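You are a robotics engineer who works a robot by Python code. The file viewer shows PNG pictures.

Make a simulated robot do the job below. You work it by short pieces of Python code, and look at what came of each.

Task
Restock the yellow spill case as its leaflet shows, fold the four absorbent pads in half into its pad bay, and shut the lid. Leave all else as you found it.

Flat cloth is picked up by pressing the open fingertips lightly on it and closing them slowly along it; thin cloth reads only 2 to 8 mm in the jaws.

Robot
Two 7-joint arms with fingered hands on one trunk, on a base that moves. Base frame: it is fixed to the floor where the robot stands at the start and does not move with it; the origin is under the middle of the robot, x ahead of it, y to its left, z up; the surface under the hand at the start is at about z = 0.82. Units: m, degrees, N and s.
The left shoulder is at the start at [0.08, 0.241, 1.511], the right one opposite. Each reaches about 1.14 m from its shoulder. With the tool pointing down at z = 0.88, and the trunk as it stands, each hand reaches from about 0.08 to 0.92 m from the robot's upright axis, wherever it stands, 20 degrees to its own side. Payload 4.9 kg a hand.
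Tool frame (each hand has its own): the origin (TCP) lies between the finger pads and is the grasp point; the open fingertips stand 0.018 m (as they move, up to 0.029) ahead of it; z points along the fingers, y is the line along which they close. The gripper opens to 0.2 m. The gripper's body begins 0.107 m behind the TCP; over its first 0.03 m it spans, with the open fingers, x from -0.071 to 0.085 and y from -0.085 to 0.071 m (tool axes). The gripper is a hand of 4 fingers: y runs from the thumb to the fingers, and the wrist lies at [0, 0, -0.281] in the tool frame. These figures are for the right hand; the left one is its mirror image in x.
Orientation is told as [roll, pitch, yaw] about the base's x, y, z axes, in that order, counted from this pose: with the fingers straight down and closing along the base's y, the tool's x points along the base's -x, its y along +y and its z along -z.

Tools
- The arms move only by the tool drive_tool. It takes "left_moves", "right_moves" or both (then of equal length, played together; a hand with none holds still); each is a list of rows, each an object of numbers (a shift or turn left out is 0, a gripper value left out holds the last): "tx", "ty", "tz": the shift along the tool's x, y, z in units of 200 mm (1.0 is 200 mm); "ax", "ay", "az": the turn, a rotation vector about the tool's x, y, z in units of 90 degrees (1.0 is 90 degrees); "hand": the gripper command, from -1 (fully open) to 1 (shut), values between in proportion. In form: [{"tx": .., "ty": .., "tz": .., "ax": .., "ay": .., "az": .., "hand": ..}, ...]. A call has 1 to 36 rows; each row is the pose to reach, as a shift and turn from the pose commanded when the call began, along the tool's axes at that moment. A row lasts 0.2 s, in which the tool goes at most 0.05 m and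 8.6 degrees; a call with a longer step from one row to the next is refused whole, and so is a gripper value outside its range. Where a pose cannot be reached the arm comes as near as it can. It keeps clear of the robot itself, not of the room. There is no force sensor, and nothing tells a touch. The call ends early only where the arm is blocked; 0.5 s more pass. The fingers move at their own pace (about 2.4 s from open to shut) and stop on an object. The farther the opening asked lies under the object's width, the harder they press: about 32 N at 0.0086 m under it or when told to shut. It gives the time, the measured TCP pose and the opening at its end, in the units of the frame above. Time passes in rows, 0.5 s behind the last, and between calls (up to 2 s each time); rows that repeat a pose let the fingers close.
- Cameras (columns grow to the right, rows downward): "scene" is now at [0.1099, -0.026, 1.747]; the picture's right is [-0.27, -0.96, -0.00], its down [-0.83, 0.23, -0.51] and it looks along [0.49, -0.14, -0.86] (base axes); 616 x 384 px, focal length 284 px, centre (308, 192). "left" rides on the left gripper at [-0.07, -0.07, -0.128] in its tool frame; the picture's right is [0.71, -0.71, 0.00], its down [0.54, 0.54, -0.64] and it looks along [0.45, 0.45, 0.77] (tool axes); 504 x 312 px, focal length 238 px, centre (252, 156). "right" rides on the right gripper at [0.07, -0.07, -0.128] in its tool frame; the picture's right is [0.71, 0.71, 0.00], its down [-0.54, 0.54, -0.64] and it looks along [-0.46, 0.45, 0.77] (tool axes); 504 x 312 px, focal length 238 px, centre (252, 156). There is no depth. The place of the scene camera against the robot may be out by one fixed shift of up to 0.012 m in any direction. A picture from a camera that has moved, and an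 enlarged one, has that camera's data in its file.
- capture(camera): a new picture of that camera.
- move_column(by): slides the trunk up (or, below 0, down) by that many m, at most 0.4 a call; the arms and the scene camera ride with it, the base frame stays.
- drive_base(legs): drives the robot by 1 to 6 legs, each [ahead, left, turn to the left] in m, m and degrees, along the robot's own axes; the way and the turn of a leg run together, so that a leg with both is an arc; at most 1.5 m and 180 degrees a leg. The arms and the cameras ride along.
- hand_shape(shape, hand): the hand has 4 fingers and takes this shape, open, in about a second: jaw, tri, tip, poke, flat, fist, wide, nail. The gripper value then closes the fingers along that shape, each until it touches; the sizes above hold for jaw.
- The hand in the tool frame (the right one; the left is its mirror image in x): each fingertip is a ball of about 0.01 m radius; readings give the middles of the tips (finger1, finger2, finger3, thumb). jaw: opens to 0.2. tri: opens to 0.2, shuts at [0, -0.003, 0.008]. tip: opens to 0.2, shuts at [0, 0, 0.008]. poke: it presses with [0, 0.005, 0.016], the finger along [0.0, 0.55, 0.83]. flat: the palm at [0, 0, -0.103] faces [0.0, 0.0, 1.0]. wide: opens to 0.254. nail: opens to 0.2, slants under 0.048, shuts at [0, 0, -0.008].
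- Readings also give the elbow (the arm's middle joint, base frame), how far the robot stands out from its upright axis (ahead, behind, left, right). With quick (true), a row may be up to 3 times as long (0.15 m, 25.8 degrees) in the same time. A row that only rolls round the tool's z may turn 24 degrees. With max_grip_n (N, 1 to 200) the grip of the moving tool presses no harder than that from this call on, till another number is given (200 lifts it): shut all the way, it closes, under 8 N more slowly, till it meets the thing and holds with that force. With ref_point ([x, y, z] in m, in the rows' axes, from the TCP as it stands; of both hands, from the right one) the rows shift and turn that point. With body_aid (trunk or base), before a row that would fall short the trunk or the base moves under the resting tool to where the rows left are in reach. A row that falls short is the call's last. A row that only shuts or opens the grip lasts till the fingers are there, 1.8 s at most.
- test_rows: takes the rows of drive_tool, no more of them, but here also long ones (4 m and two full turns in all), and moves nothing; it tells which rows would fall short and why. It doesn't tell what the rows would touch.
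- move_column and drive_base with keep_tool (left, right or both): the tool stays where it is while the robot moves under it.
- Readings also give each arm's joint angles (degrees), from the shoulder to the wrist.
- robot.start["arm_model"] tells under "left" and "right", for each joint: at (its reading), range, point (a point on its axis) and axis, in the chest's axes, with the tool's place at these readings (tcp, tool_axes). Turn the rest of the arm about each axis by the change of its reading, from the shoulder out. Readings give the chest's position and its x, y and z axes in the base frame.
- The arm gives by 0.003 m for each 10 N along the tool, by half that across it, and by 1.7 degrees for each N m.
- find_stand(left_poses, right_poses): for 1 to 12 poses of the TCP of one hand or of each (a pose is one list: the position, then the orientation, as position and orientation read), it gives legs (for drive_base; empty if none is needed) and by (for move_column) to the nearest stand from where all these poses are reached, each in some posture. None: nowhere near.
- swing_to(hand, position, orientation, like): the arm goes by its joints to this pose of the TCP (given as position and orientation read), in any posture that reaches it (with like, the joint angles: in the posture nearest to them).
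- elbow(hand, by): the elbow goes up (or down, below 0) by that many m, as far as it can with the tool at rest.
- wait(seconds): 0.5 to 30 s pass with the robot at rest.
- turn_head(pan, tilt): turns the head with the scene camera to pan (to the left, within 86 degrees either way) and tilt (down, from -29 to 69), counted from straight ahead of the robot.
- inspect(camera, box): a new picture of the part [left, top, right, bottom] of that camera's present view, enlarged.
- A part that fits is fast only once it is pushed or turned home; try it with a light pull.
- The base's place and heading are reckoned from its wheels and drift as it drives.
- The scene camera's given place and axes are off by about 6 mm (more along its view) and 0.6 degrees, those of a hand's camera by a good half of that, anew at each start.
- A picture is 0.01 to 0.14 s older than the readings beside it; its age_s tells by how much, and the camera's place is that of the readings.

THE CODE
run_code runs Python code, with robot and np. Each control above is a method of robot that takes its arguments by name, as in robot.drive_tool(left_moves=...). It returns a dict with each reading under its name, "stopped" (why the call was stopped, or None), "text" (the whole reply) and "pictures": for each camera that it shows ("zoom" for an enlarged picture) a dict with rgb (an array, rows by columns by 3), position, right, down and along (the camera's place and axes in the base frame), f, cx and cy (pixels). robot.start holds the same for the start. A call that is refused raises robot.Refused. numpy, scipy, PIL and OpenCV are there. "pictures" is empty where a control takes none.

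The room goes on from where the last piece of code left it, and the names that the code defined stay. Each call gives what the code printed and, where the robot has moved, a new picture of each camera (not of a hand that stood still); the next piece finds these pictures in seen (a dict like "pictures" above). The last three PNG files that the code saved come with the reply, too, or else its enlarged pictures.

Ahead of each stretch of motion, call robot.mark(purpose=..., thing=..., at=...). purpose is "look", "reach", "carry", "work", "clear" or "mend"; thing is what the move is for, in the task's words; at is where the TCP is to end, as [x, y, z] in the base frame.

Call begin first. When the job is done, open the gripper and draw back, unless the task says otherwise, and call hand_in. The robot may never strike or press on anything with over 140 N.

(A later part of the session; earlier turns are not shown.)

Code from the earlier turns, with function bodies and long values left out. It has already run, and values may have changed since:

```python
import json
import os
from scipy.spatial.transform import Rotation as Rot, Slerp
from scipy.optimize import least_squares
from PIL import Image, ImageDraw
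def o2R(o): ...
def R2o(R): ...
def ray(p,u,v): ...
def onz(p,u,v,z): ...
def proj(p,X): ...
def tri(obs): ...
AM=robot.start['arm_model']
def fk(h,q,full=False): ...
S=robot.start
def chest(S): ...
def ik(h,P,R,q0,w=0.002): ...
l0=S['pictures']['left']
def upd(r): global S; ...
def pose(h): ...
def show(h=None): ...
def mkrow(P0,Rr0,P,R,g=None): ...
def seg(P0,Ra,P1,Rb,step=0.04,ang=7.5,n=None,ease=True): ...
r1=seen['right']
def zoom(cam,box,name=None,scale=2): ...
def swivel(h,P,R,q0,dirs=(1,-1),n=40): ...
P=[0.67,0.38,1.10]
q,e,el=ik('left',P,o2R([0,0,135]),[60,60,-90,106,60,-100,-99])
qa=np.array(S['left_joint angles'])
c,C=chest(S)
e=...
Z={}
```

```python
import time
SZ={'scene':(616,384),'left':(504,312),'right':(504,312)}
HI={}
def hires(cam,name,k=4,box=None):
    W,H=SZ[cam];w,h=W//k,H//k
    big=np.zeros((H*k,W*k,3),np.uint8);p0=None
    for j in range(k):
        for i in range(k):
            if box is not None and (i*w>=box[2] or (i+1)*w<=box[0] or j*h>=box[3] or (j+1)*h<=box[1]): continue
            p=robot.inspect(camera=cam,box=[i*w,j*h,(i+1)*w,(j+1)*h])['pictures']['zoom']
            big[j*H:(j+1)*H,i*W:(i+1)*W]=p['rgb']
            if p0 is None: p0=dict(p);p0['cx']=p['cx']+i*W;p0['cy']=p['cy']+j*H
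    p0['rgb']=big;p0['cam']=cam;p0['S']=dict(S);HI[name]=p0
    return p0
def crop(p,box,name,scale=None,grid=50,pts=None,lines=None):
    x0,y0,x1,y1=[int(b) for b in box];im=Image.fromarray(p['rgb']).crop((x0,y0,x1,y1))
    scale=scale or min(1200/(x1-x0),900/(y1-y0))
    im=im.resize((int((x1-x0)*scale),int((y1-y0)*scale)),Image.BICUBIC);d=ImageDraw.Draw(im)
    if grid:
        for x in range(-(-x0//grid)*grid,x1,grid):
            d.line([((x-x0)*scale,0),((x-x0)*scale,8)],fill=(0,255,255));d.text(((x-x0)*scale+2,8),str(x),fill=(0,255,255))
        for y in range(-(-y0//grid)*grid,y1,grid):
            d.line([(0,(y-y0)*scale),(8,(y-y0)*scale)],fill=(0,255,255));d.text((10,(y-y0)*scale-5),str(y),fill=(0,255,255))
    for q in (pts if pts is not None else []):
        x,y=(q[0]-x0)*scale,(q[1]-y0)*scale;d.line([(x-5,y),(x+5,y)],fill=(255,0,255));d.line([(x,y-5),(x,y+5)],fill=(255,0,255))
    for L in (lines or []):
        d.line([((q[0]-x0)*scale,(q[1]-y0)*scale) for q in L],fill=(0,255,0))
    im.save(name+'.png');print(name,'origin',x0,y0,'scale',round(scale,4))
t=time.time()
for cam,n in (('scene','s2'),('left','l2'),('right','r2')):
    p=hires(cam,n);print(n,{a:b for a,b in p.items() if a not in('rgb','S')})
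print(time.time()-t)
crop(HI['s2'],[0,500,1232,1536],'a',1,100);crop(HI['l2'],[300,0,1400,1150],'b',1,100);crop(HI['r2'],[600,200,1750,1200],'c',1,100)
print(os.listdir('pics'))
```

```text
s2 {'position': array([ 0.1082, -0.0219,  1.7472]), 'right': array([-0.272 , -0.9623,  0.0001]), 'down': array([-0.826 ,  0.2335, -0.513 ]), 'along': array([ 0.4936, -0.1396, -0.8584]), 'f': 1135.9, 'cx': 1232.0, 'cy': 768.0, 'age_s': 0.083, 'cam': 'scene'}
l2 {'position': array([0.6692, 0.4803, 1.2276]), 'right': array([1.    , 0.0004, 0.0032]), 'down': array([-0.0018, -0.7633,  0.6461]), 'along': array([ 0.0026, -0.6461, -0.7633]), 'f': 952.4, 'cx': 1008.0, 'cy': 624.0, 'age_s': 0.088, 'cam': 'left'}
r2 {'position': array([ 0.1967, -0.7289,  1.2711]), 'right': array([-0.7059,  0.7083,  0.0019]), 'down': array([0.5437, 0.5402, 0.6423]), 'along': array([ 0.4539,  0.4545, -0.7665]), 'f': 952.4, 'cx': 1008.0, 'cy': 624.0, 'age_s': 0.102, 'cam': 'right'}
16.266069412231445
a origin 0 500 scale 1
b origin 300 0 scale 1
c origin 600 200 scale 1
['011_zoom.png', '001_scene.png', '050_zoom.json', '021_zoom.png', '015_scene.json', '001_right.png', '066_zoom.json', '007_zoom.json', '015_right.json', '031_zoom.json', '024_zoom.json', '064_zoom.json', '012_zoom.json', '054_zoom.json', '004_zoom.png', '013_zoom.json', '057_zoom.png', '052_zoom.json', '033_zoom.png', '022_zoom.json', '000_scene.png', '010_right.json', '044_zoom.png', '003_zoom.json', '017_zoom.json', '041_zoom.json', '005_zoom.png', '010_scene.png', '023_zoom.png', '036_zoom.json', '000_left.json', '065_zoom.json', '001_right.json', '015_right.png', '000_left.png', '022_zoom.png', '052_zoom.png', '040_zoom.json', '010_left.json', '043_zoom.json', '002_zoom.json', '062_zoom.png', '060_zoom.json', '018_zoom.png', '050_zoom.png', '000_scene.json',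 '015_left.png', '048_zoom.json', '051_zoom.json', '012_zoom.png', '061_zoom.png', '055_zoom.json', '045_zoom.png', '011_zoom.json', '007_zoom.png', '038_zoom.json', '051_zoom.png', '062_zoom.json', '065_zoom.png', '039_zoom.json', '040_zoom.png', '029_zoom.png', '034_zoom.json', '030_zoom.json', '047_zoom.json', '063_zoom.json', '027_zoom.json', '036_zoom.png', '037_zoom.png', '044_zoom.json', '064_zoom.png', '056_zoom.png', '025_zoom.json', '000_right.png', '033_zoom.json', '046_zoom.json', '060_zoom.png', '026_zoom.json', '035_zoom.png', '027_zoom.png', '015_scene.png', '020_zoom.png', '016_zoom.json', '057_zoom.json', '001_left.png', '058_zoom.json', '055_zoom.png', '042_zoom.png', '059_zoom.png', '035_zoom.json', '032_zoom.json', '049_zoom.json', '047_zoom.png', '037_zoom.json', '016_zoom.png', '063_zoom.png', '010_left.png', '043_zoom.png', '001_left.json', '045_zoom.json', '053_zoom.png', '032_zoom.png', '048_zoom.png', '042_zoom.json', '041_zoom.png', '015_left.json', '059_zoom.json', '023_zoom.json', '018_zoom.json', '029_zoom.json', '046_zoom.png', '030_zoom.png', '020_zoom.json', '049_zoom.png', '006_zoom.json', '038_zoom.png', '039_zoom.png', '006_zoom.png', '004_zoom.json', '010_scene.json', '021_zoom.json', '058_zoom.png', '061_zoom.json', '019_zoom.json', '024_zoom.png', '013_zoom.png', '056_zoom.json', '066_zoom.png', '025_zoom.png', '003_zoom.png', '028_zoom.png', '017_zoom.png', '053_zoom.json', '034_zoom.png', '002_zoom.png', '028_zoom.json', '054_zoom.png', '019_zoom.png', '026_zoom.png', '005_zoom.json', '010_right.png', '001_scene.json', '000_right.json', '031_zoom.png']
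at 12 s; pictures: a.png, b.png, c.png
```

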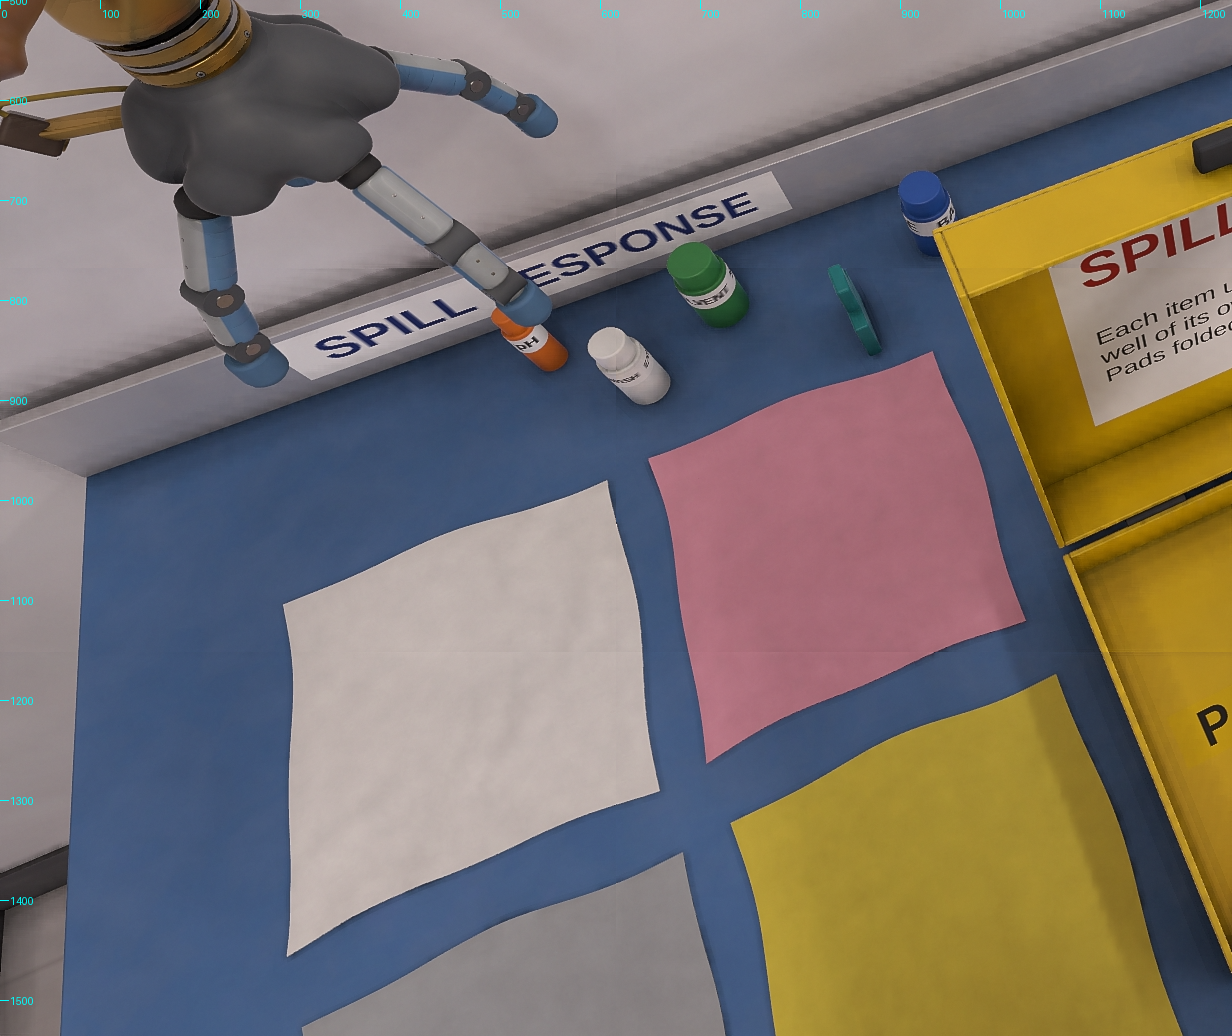

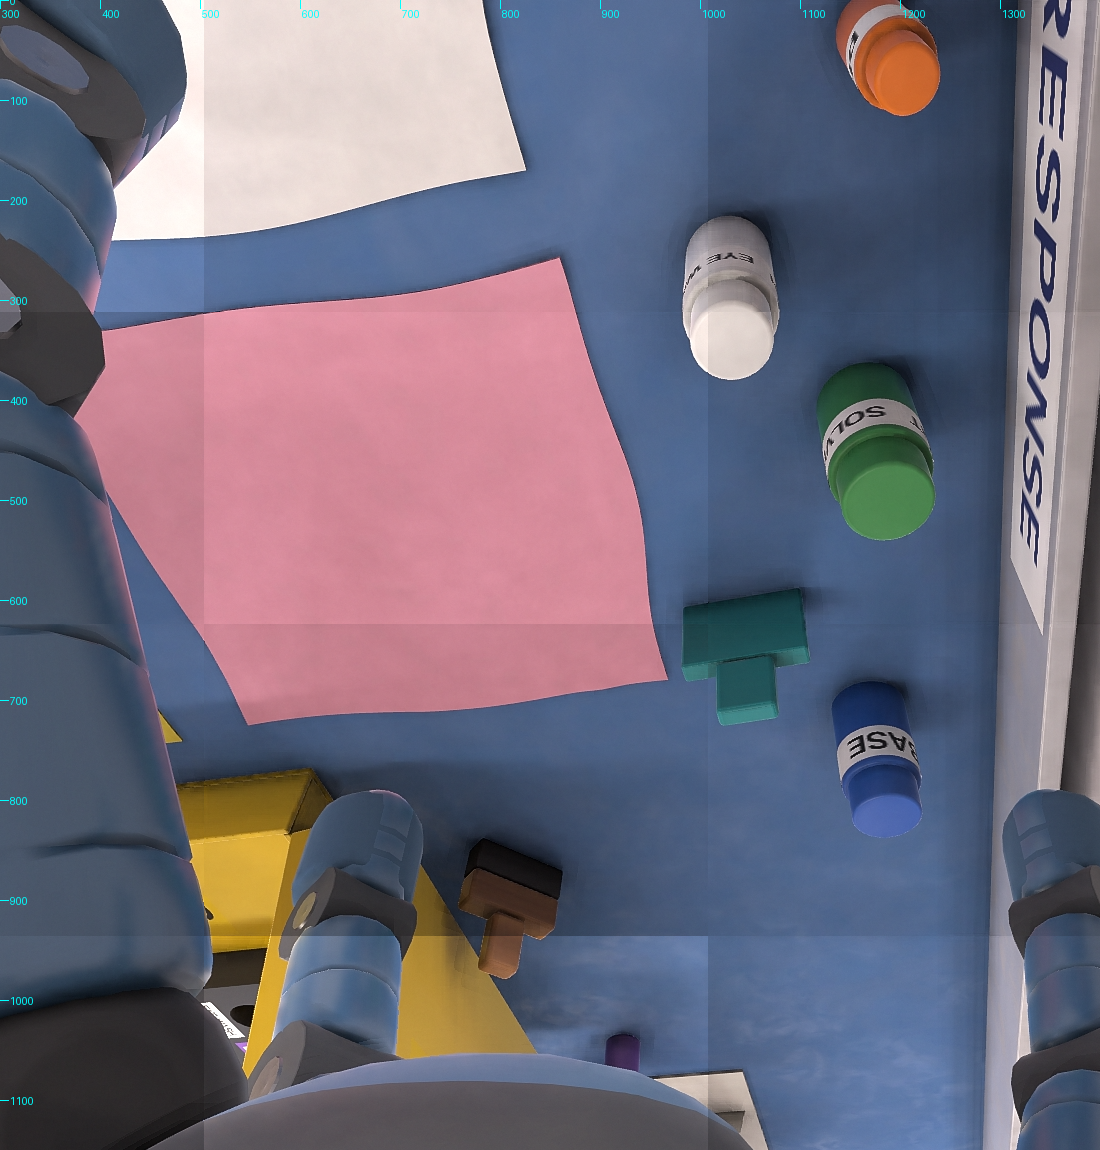

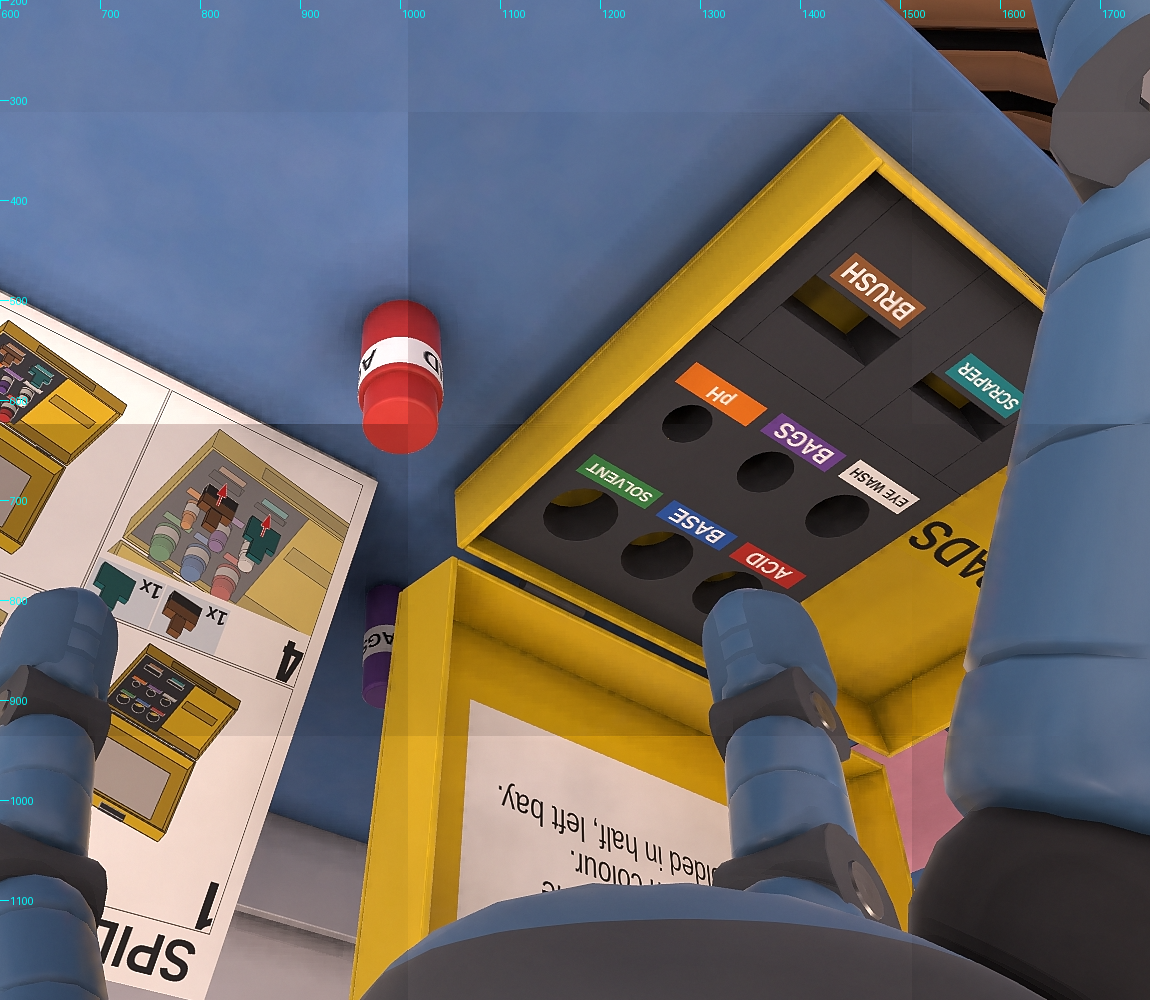

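```python
crop(HI['s2'],[900,350,2300,1536],'a',1,100)
def load(n):
    j=json.load(open('pics/'+n+'.json'));p={k:(np.array(v) if isinstance(v,list) else v) for k,v in j.items()};p['rgb']=np.array(Image.open('pics/'+n+'.png').convert('RGB'));return p
print(json.load(open('pics/006_zoom.json')))
crop(l0,[100,0,420,260],'b',4,20);crop(load('006_zoom'),[0,0,504,312],'c',2.5,50)
```

```text
a origin 900 350 scale 1
{'position': [0.3851, -0.4439, 1.3508], 'right': [-0.7065, 0.7077, 0.0009], 'down': [0.5429, 0.5411, 0.6423], 'along': [0.4541, 0.4542, -0.7665], 'f': 285.7, 'cx': 201.6, 'cy': 187.2, 'age_s': 0.116}
b origin 100 0 scale 4
c origin 0 0 scale 2.5
at 12 s; pictures: a.png, b.png, c.png
```

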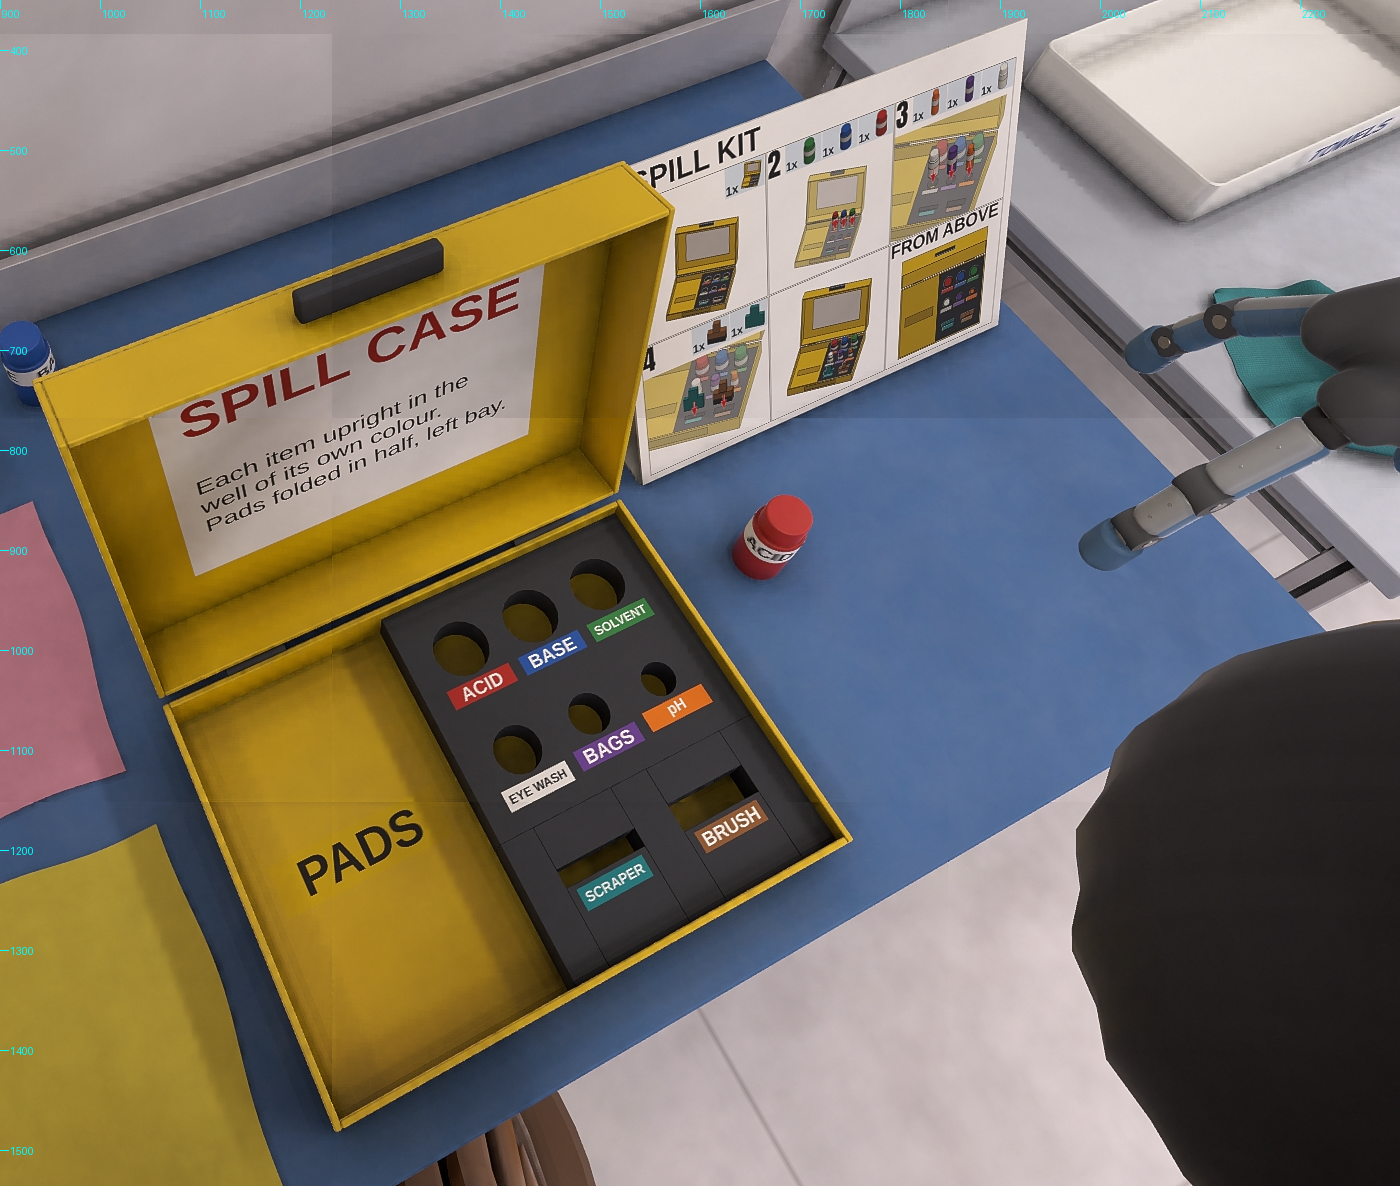

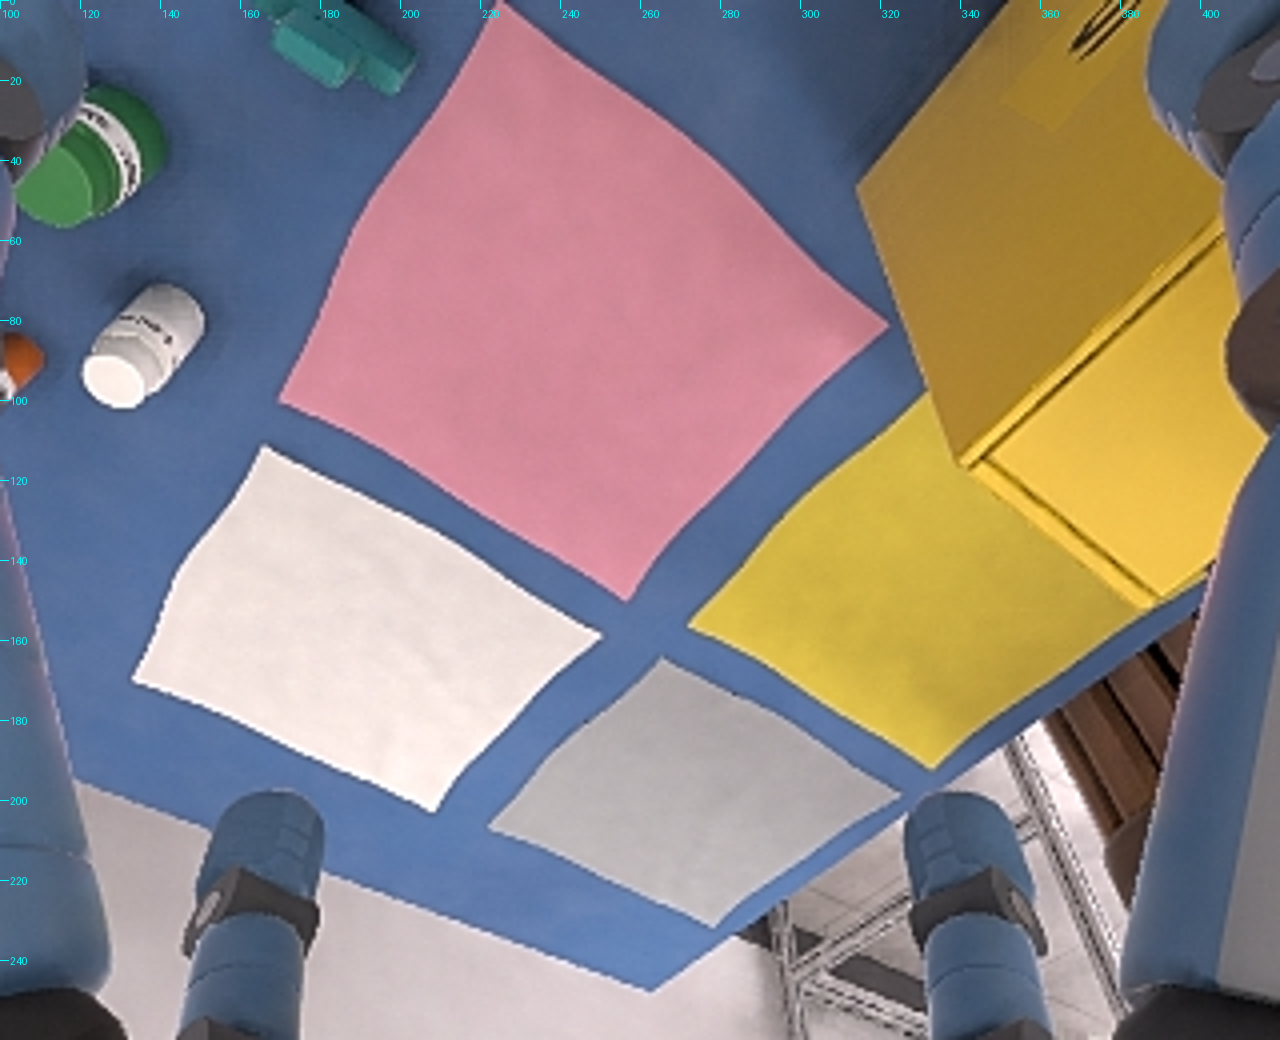

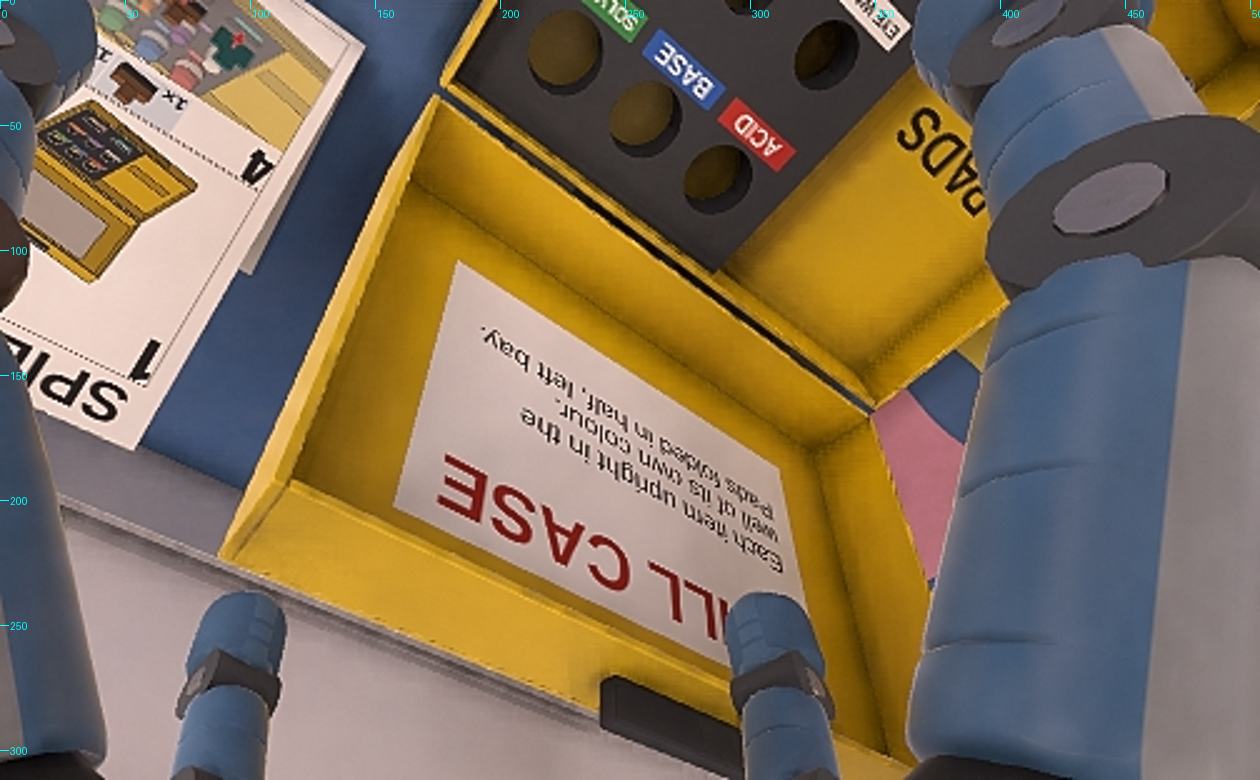

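```python
V={'s2':HI['s2'],'l2':HI['l2'],'r2':HI['r2'],'l0':dict(l0,cam='left'),'r0z':dict(load('006_zoom'),cam='right')}
OBS=[]
def add(v,sig,d,org=(0,0),s=1):
    for n,(u,w) in d.items():
        OBS[:]=[o for o in OBS if not(o[0]==v and o[1]==n)]
        OBS.append((v,n,org[0]+u/s,org[1]+w/s,sig))
add('s2',1.2,dict(pinkBL=(648.5,958.5),pinkBR=(933,851.5),pinkFR=(1025.5,1121),pinkFL=(706.5,1263.5),whiteBR=(607.5,980.5),whiteBL=(283,1104.5),whiteFL=(287,1456.5),whiteFR=(660,1291),yellowBL=(730.5,1323),yellowBR=(1056.5,1174),greyBR=(683,1352.5),greyBL=(301.5,1527),
 green=(693,763),white=(607.5,844),blue=(920,687),lidTLb=(933.5,729),lidTLf=(968,798),lidTRb=(1524,511),lidTRf=(1574,557),w_acid=(1361,999),w_base=(1430,966),w_solv=(1497,934),w_eye=(1417.5,1099),w_bags=(1489,1063.5),w_pH=(1558,1028.5),red=(1689,866),leafBL=(1543,834),cFR=(1752,1189),cBR=(1519,850),cBL=(1064,1056),cFL=(1237,1481),labBR=(1428,784),labBL=(1095,926)))
add('l2',1.5,dict(whiteBR=(826,170),pinkBL=(860,257.5),pinkBR=(968,679.5),pinkFR=(548,725),yellowBR=(482.5,741),green=(1187.5,501),white=(1032,341),blue=(1186,815)))
add('l0',0.6,dict(pinkBL=(278,401),pinkFL=(627,602),pinkFR=(890,325),whiteBR=(263,445),whiteBL=(132,680),whiteFL=(436,812),whiteFR=(603,635),yellowBL=(687,626),yellowFL=(933,770),greyBR=(661,657),greyBL=(488,826),greyFL=(714,928),greyFR=(903,795),white=(114,381),green=(54,194),lidTLb=(960,466),lidTLf=(1145,612)),(100,0),4)
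add('r2',1.5,dict(w_solv=(1181,714),w_base=(1257,755.5),w_pH=(1287,623.5),w_bags=(1365,671.5),w_eye=(1437,716),red=(1000.5,626),leafBL=(978,682),cFR=(1482,359),cBR=(1066,747),labBR=(1070,899)))
add('r0z',0.7,dict(w_solv=(565,52),w_base=(645,118),w_acid=(717.5,179),w_eye=(826.5,55),leafBL=(366,46),labBR=(458,260),labBL=(779,468),cBR=(440,84),lidTRb=(218,555),lidTRf=(277,479)),(0,0),2.5)
CAL={c:np.zeros(6) for c in('scene','left','right')}
def cc(p,cal=None):
    e=(cal or CAL)[p['cam']];M=np.array([p['right'],p['down'],p['along']]).T
    u,_,vt=np.linalg.svd(M);M=u@vt
    M2=M@Rot.from_rotvec(e[3:]).as_matrix()
    return dict(p,position=np.array(p['position'])+M@e[:3],right=M2[:,0],down=M2[:,1],along=M2[:,2])
PL={'pad':lambda n:n[:4] in('pink','whit','yell','grey') and n!='white','well':lambda n:n.startswith('w_'),'rim':lambda n:n in('cFR','cBR','cBL','cFL')}
PT={};KNOWN={}
def bundle(verbose=True):
    names=sorted({o[1] for o in OBS});ix={n:i for i,n in enumerate(names)}
    X0=[]
    for n in names:
        ob=[(cc(V[o[0]]),o[2],o[3]) for o in OBS if o[1]==n]
        X0.append(PT[n] if n in PT else KNOWN[n][0] if n in KNOWN else tri(ob)[0] if len(ob)>1 else onz(*ob[0],0.82))
    cams=['scene','left','right'];vs=sorted({o[0] for o in OBS})
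    x0=np.r_[np.concatenate([CAL[c] for c in cams]),[0.82]*len(PL),np.zeros(6*len(vs)),np.ravel(X0)];k=18+len(PL);k2=k+6*len(vs)
    by={v:[o for o in OBS if o[0]==v] for v in vs}
    def f(x,det=False):
        X=x[k2:].reshape(-1,3);r=[];cal={c:x[6*i:6*i+6] for i,c in enumerate(cams)}
        for j,v in enumerate(vs):
            c=V[v]['cam'];p=cc(V[v],{c:cal[c]+x[k+6*j:k+6*j+6]});o=by[v]
            e=(proj(p,X[[ix[a[1]] for a in o]])-np.array([[a[2],a[3]] for a in o]))/np.array([[a[4]] for a in o]);r.append(e.ravel())
            if det: print(v,'rms',np.sqrt((e**2).mean()).round(2),[(a[1],b.round(1).tolist()) for a,b in zip(o,e) if np.abs(b).max()>2])
            r.append(x[k+6*j:k+6*j+6]/np.r_[[0.0007]*3,[0.002]*3])
        r.append(cal['scene']/np.r_[0.007,0.007,0.009,[0.008]*3])
        for c in cams[1:]: r.append(cal[c]/np.r_[0.003,0.003,0.004,[0.005]*3])
        for j,(pn,fn) in enumerate(PL.items()): r.append(np.array([(X[ix[n],2]-x[18+j])/0.0007 for n in names if fn(n)]))
        for n,(P,s) in KNOWN.items():
            if n in ix: r.append((X[ix[n]]-P)/s)
        return np.concatenate(r)
    s=least_squares(f,x0,loss='soft_l1',f_scale=2,x_scale=0.001);x=s.x
    for i,c in enumerate(cams): CAL[c]=x[6*i:6*i+6].copy()
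    for n in names: PT[n]=x[k2:].reshape(-1,3)[ix[n]].copy()
    sd=np.sqrt(np.diag(np.linalg.pinv(s.jac.T@s.jac)))
    if verbose:
        f(x,True)
        for i,c in enumerate(cams): print(c,(CAL[c][:3]*1000).round(1),np.degrees(CAL[c][3:]).round(2),'sd',(sd[6*i:6*i+3]*1000).round(1))
        print(dict(zip(PL,x[18:k].round(4))),sd[18:k])
    return x
bundle()
for n in PT: print(n,PT[n])
for v,h in (('s2','left'),('s2','right'),('l2','left'),('r2','right')):
    P,R=pose(h);print(v,h,proj(cc(V[v]),P+np.array(S[h+'_fingertips'])@R.T).round(1).tolist())
```

```text
l0 rms 0.66 [('green', [-0.4, -3.1])]
l2 rms 0.44 []
r0z rms 0.55 [('cBR', [2.1, -0.3])]
r2 rms 0.63 [('cBR', [-2.5, 0.6])]
s2 rms 0.43 []
scene [ 7.1 -4.2 13.4] [ 0.74  0.34 -0.16] sd [4.  4.1 3.6]
left [-1.3 -1.6 -3.6] [-0.35 -0.1   0.14] sd [1.7 2.6 2.7]
right [0.7 0.9 0.8] [-0.1  -0.08  0.06] sd [2.5 2.5 3.6]
{'pad': np.float64(0.823), 'well': np.float64(0.8571), 'rim': np.float64(0.8726)} [0.005  0.0043 0.0042]
blue [0.7645 0.0696 0.9057]
cBL [0.4111 0.0135 0.8726]
cBR [ 0.4815 -0.3975  0.8726]
cFL [ 0.107  -0.0386  0.8726]
cFR [ 0.1778 -0.4503  0.8726]
green [0.7403 0.2701 0.9034]
greyBL [0.2517 0.5683 0.823 ]
greyBR [0.2898 0.3214 0.8229]
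greyFL [-0.0123  0.5337  0.823 ]
greyFR [0.0279 0.2853 0.823 ]
labBL [ 0.4895 -0.0325  0.9199]
labBR [ 0.5411 -0.329   0.9192]
leafBL [ 0.5096 -0.4436  0.8277]
lidTLb [0.5269 0.0326 1.1691]
lidTLf [0.4689 0.0216 1.1773]
lidTRb [ 0.5977 -0.3801  1.1694]
lidTRf [ 0.5417 -0.3886  1.1796]
pinkBL [0.6065 0.3402 0.8233]
pinkBR [0.6445 0.0927 0.823 ]
pinkFL [0.3458 0.3027 0.8229]
pinkFR [0.3846 0.0553 0.823 ]
red [ 0.4178 -0.5126  0.9057]
w_acid [ 0.3976 -0.2264  0.8571]
w_bags [ 0.3204 -0.3059  0.8571]
w_base [ 0.4089 -0.2909  0.8571]
w_eye [ 0.3092 -0.2416  0.8572]
w_pH [ 0.3317 -0.37    0.8572]
w_solv [ 0.4201 -0.355   0.8571]
white [0.6773 0.3386 0.9036]
whiteBL [0.5578 0.6215 0.8229]
whiteBR [0.5963 0.3743 0.8228]
whiteFL [0.2977 0.5834 0.823 ]
whiteFR [0.3359 0.3364 0.8229]
yellowBL [0.2999 0.2876 0.823 ]
yellowBR [0.3384 0.0403 0.8228]
yellowFL [0.0375 0.2495 0.823 ]
s2 left [[277.5, 862.8], [535.7, 802.9], [541.9, 623.8], [311.0, 671.3]]
s2 right [[2296.5, 1020.2], [2004.2, 894.7], [2046.4, 706.8], [2311.4, 808.5]]
l2 left [[431.3, 83.0], [698.8, 830.2], [1354.8, 829.6], [1631.6, 83.9]]
r2 right [[1623.9, 32.2], [1343.3, 822.7], [669.3, 824.1], [376.8, 34.0]]
at 12 s; pictures: none, as the robot has not moved
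```

```python
def circ(p,C,r,n=40):
    d=np.array(C)-p['position'];d/=np.linalg.norm(d);a=np.cross(d,[0.3,0.2,1]);a/=np.linalg.norm(a);b=np.cross(d,a)
    t=np.linspace(0,2*np.pi,n);return proj(p,C+r*(np.outer(np.cos(t),a)+np.outer(np.sin(t),b)))
def hcirc(p,C,r,n=48):
    t=np.linspace(0,2*np.pi,n);return proj(p,np.array(C)+r*np.c_[np.cos(t),np.sin(t),0*t])
def tips(h,SS=None):
    SS=SS or S;return np.array(SS[h+'_position'])+np.array(SS[h+'_fingertips'])@o2R(SS[h+'_orientation']).T
def montage(files,name,cols=3):
    ims=[Image.open(f+'.png') for f in files];w=max(i.width for i in ims);h=max(i.height for i in ims)
    M=Image.new('RGB',(w*cols,h*((len(ims)+cols-1)//cols)))
    for k,i in enumerate(ims):M.paste(i,((k%cols)*w,(k//cols)*h))
    for f in files: os.remove(f+'.png')
    M.save(name+'.png')
fs=[]
for v,h,ids,hw in (('s2','left',(0,1,2),50),('s2','right',(1,2),50),('l2','left',(1,2),100),('r2','right',(1,2),100)):
    p=cc(V[v])
    for i in ids:
        C=tips(h)[i];u=proj(p,C);n='t%d'%len(fs);fs.append(n)
        crop(V[v],[u[0]-hw,u[1]-hw,u[0]+hw,u[1]+hw],n,200/hw,hw//2,pts=[u],lines=[circ(p,C,0.01)])
montage(fs,'a')
```

```text
t0 origin 227 812 scale 4.0
t1 origin 485 752 scale 4.0
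t2 origin 491 573 scale 4.0
t3 origin 1954 844 scale 4.0
t4 origin 1996 656 scale 4.0
t5 origin 598 730 scale 2.0
t6 origin 1254 729 scale 2.0
t7 origin 1243 722 scale 2.0
t8 origin 569 724 scale 2.0
at 12 s; pictures: a.png
```

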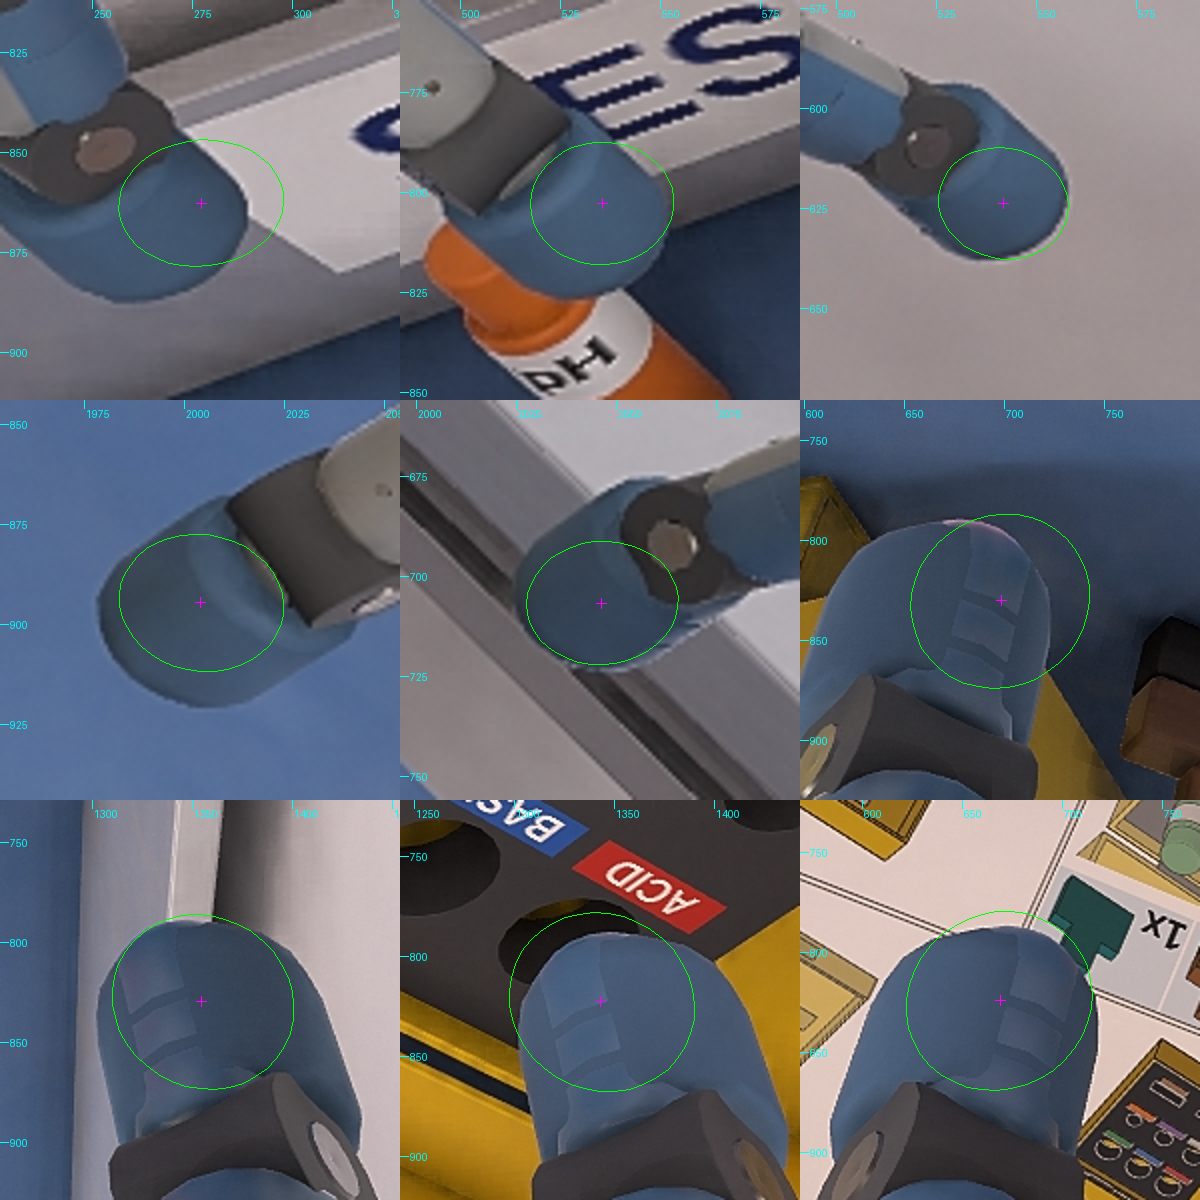

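```python
def vt(h,i,SS=None):
    SS=SS or S;return np.array(SS[h+'_position'])+o2R(SS[h+'_orientation'])@(np.array(SS[h+'_fingertips'][i])+[0,0,-0.003])
for h,i in (('left',0),('left',1),('left',2),('right',1),('right',2)): KNOWN['tip2%s%d'%(h,i)]=(vt(h,i),0.001)
add('s2',2.5,dict(tip2left0=(265.5,868),tip2left1=(529.5,807),tip2left2=(537.5,619),tip2right1=(2002,899),tip2right2=(2046,702)))
add('l2',4,dict(tip2left1=(669.5,842),tip2left2=(1355.5,842)));add('r2',4,dict(tip2right1=(1355,840),tip2right2=(665,840)))
bundle()
for n in PT: print(n,PT[n])
l=cc(V['l2']);rr=cc(V['r2']);s=cc(V['s2'])
ZT=0.82
print('purple',tri([(l,922,1043),(rr,982,800)]))
print('orange',onz(l,1207,77,0.90),'brush',[onz(l,*u,ZT) for u in((784,839),(863,872))],'scraper',[onz(l,*u,ZT) for u in((683,606),(983,606),(1103,589))])
print('table',onz(s,87,977,ZT),onz(s,1667,410,ZT),onz(s,1270,1535,ZT),onz(s,2008,1120,ZT),onz(cc(V['l0']),262.75,248,ZT))
print('leaf',onz(s,1899,674,0.826),tri([(s,1899,674),(cc(dict(r1,cam='right')),60,81)]))
```

```text
l0 rms 0.78 [('green', [-0.6, -3.9])]
l2 rms 0.55 []
r0z rms 0.57 [('cBR', [2.2, -0.3])]
r2 rms 0.58 [('cBR', [-2.5, 0.7])]
s2 rms 0.52 []
scene [ 6.8 -6.9 14. ] [ 0.6   0.44 -0.11] sd [3.3 2.9 1.4]
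left [ 1.1 -1.6 -2.5] [-0.21 -0.27  0.15] sd [1.3 1.3 1.5]
right [0.1 0.2 0.4] [-0.05 -0.12  0.07] sd [1.3 1.2 1.5]
{'pad': np.float64(0.8206), 'well': np.float64(0.8563), 'rim': np.float64(0.872)} [0.0018 0.0022 0.002 ]
blue [0.7662 0.068  0.9031]
cBL [0.4115 0.0124 0.872 ]
cBR [ 0.4813 -0.3991  0.8719]
cFL [ 0.1071 -0.0393  0.872 ]
cFR [ 0.1775 -0.4517  0.872 ]
green [0.7421 0.2688 0.9009]
greyBL [0.2531 0.5691 0.8205]
greyBR [0.2909 0.3214 0.8205]
greyFL [-0.0087  0.533   0.8206]
greyFR [0.0305 0.2852 0.8206]
labBL [ 0.4899 -0.0339  0.9192]
labBR [ 0.5411 -0.3305  0.9183]
leafBL [ 0.5094 -0.4453  0.827 ]
lidTLb [0.5273 0.0313 1.1697]
lidTLf [0.4698 0.0205 1.1775]
lidTRb [ 0.598  -0.3815  1.169 ]
lidTRf [ 0.542  -0.3899  1.1792]
pinkBL [0.6079 0.3394 0.8209]
pinkBR [0.6457 0.0914 0.8205]
pinkFL [0.347  0.3025 0.8206]
pinkFR [0.3853 0.0544 0.8208]
red [ 0.4174 -0.5142  0.9052]
w_acid [ 0.3976 -0.2278  0.8562]
w_bags [ 0.3203 -0.3073  0.8563]
w_base [ 0.4088 -0.2923  0.8562]
w_eye [ 0.3091 -0.243   0.8564]
w_pH [ 0.3315 -0.3714  0.8563]
w_solv [ 0.4199 -0.3566  0.8562]
white [0.679  0.3377 0.9015]
whiteBL [0.5598 0.6213 0.8205]
whiteBR [0.5978 0.3737 0.8204]
whiteFL [0.2992 0.584  0.8206]
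whiteFR [0.3371 0.3362 0.8205]
yellowBL [0.301  0.2874 0.8206]
yellowBR [0.339  0.0393 0.8205]
yellowFL [0.0399 0.2494 0.8206]
tip2left0 [0.5929 0.4578 1.0929]
tip2left1 [0.593  0.3017 1.0935]
tip2left2 [0.7498 0.3017 1.0944]
tip2right1 [ 0.2665 -0.5488  1.1366]
tip2right2 [ 0.3763 -0.6594  1.1371]
purple (array([ 0.5919, -0.3594,  0.8228]), [0.0029, 0.0029])
orange [0.7309 0.4215 0.9   ] brush [array([ 0.5119, -0.0615,  0.82  ]), array([ 0.563 , -0.1007,  0.82  ])] scraper [array([0.489 , 0.1489, 0.82  ]), array([0.6553, 0.148 , 0.82  ]), array([0.7212, 0.1596, 0.82  ])]
table [0.7196 0.796  0.82  ] [ 0.9952 -0.8229  0.82  ] [ 0.0704 -0.0519  0.82  ] [ 0.1719 -0.7009  0.82  ] [-0.056   0.6619  0.82  ]
leaf [ 0.5802 -0.8629  0.826 ] (array([ 0.5768, -0.8553,  0.8363]), [0.0018, 0.0018])
at 12 s; pictures: none, as the robot has not moved
```

```python
TH=np.radians(9.75);U=np.array([np.cos(TH),np.sin(TH),0]);Vv=np.array([-np.sin(TH),np.cos(TH),0]);ZZ=np.array([0,0,1.])
def uv(P): return np.array([P@U,P@Vv,P[2]])
def W(u,v,z): return u*U+v*Vv+z*ZZ
for n in PT:
    if not n.startswith('tip'): print(n,uv(PT[n]))
def jar(p,c,rb,rc,h,hs): return [hcirc(p,[c[0],c[1],z],r) for z,r in((ZT,rb),(ZT+hs,rb),(ZT+h,rc))]
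crop(V['l2'],[950,0,1300,420],'t0',2.1,50,lines=jar(l,PT['white'],0.0175,0.014,0.082,0.064)+jar(l,onz(l,1207,77,0.902),0.013,0.010,0.082,0.064))
crop(V['l2'],[950,340,1300,860],'t1',1.7,50,lines=jar(l,PT['green'],0.021,0.018,0.082,0.062)+jar(l,PT['blue'],0.021,0.018,0.082,0.062))
montage(['t0','t1'],'a',2)
wl=dict(w_acid=0.0235,w_base=0.0235,w_solv=0.0235,w_eye=0.02,w_bags=0.0175,w_pH=0.015)
crop(V['s2'],[1300,820,1740,1280],'b',2.4,50,lines=[hcirc(s,PT[n],r) for n,r in wl.items()]+jar(s,PT['red'],0.021,0.018,0.082,0.062))
crop(V['r2'],[930,440,1630,920],'c',1.9,50,lines=[hcirc(rr,PT[n],r) for n,r in wl.items()]+jar(rr,PT['red'],0.021,0.018,0.082,0.062)+jar(rr,[0.5919,-0.3594],0.015,0.015,0.082,0.062))
```

```text
blue [ 0.7666 -0.0627  0.9031]
cBL [ 0.4076 -0.0575  0.872 ]
cBR [ 0.4068 -0.4749  0.8719]
cFL [ 0.0989 -0.0569  0.872 ]
cFR [ 0.0984 -0.4753  0.872 ]
green [0.7769 0.1393 0.9009]
greyBL [0.3458 0.518  0.8205]
greyBR [0.3412 0.2674 0.8205]
greyFL [0.0817 0.5268 0.8206]
greyFR [0.0783 0.2759 0.8206]
labBL [ 0.4771 -0.1163  0.9192]
labBR [ 0.4773 -0.4174  0.9183]
leafBL [ 0.4266 -0.5251  0.827 ]
lidTLb [ 0.525  -0.0584  1.1697]
lidTLf [ 0.4665 -0.0593  1.1775]
lidTRb [ 0.5248 -0.4773  1.169 ]
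lidTRf [ 0.4681 -0.4761  1.1792]
pinkBL [0.6566 0.2316 0.8209]
pinkBR [ 0.6519 -0.0193  0.8205]
pinkFL [0.3932 0.2394 0.8206]
pinkFR [ 0.3889 -0.0116  0.8208]
red [ 0.3243 -0.5775  0.9052]
w_acid [ 0.3533 -0.2918  0.8562]
w_bags [ 0.2636 -0.3571  0.8563]
w_base [ 0.3534 -0.3574  0.8562]
w_eye [ 0.2635 -0.2918  0.8564]
w_pH [ 0.2638 -0.4222  0.8563]
w_solv [ 0.3535 -0.4225  0.8562]
white [0.7264 0.2178 0.9015]
whiteBL [0.6569 0.5175 0.8205]
whiteBR [0.6524 0.2671 0.8204]
whiteFL [0.3938 0.5249 0.8206]
whiteFR [0.3892 0.2743 0.8205]
yellowBL [0.3453 0.2323 0.8206]
yellowBR [ 0.3408 -0.0186  0.8205]
yellowFL [0.0815 0.239  0.8206]
t0 origin 950 0 scale 2.1
t1 origin 950 340 scale 1.7
b origin 1300 820 scale 2.4
c origin 930 440 scale 1.9
at 12 s; pictures: a.png, b.png, c.png
```

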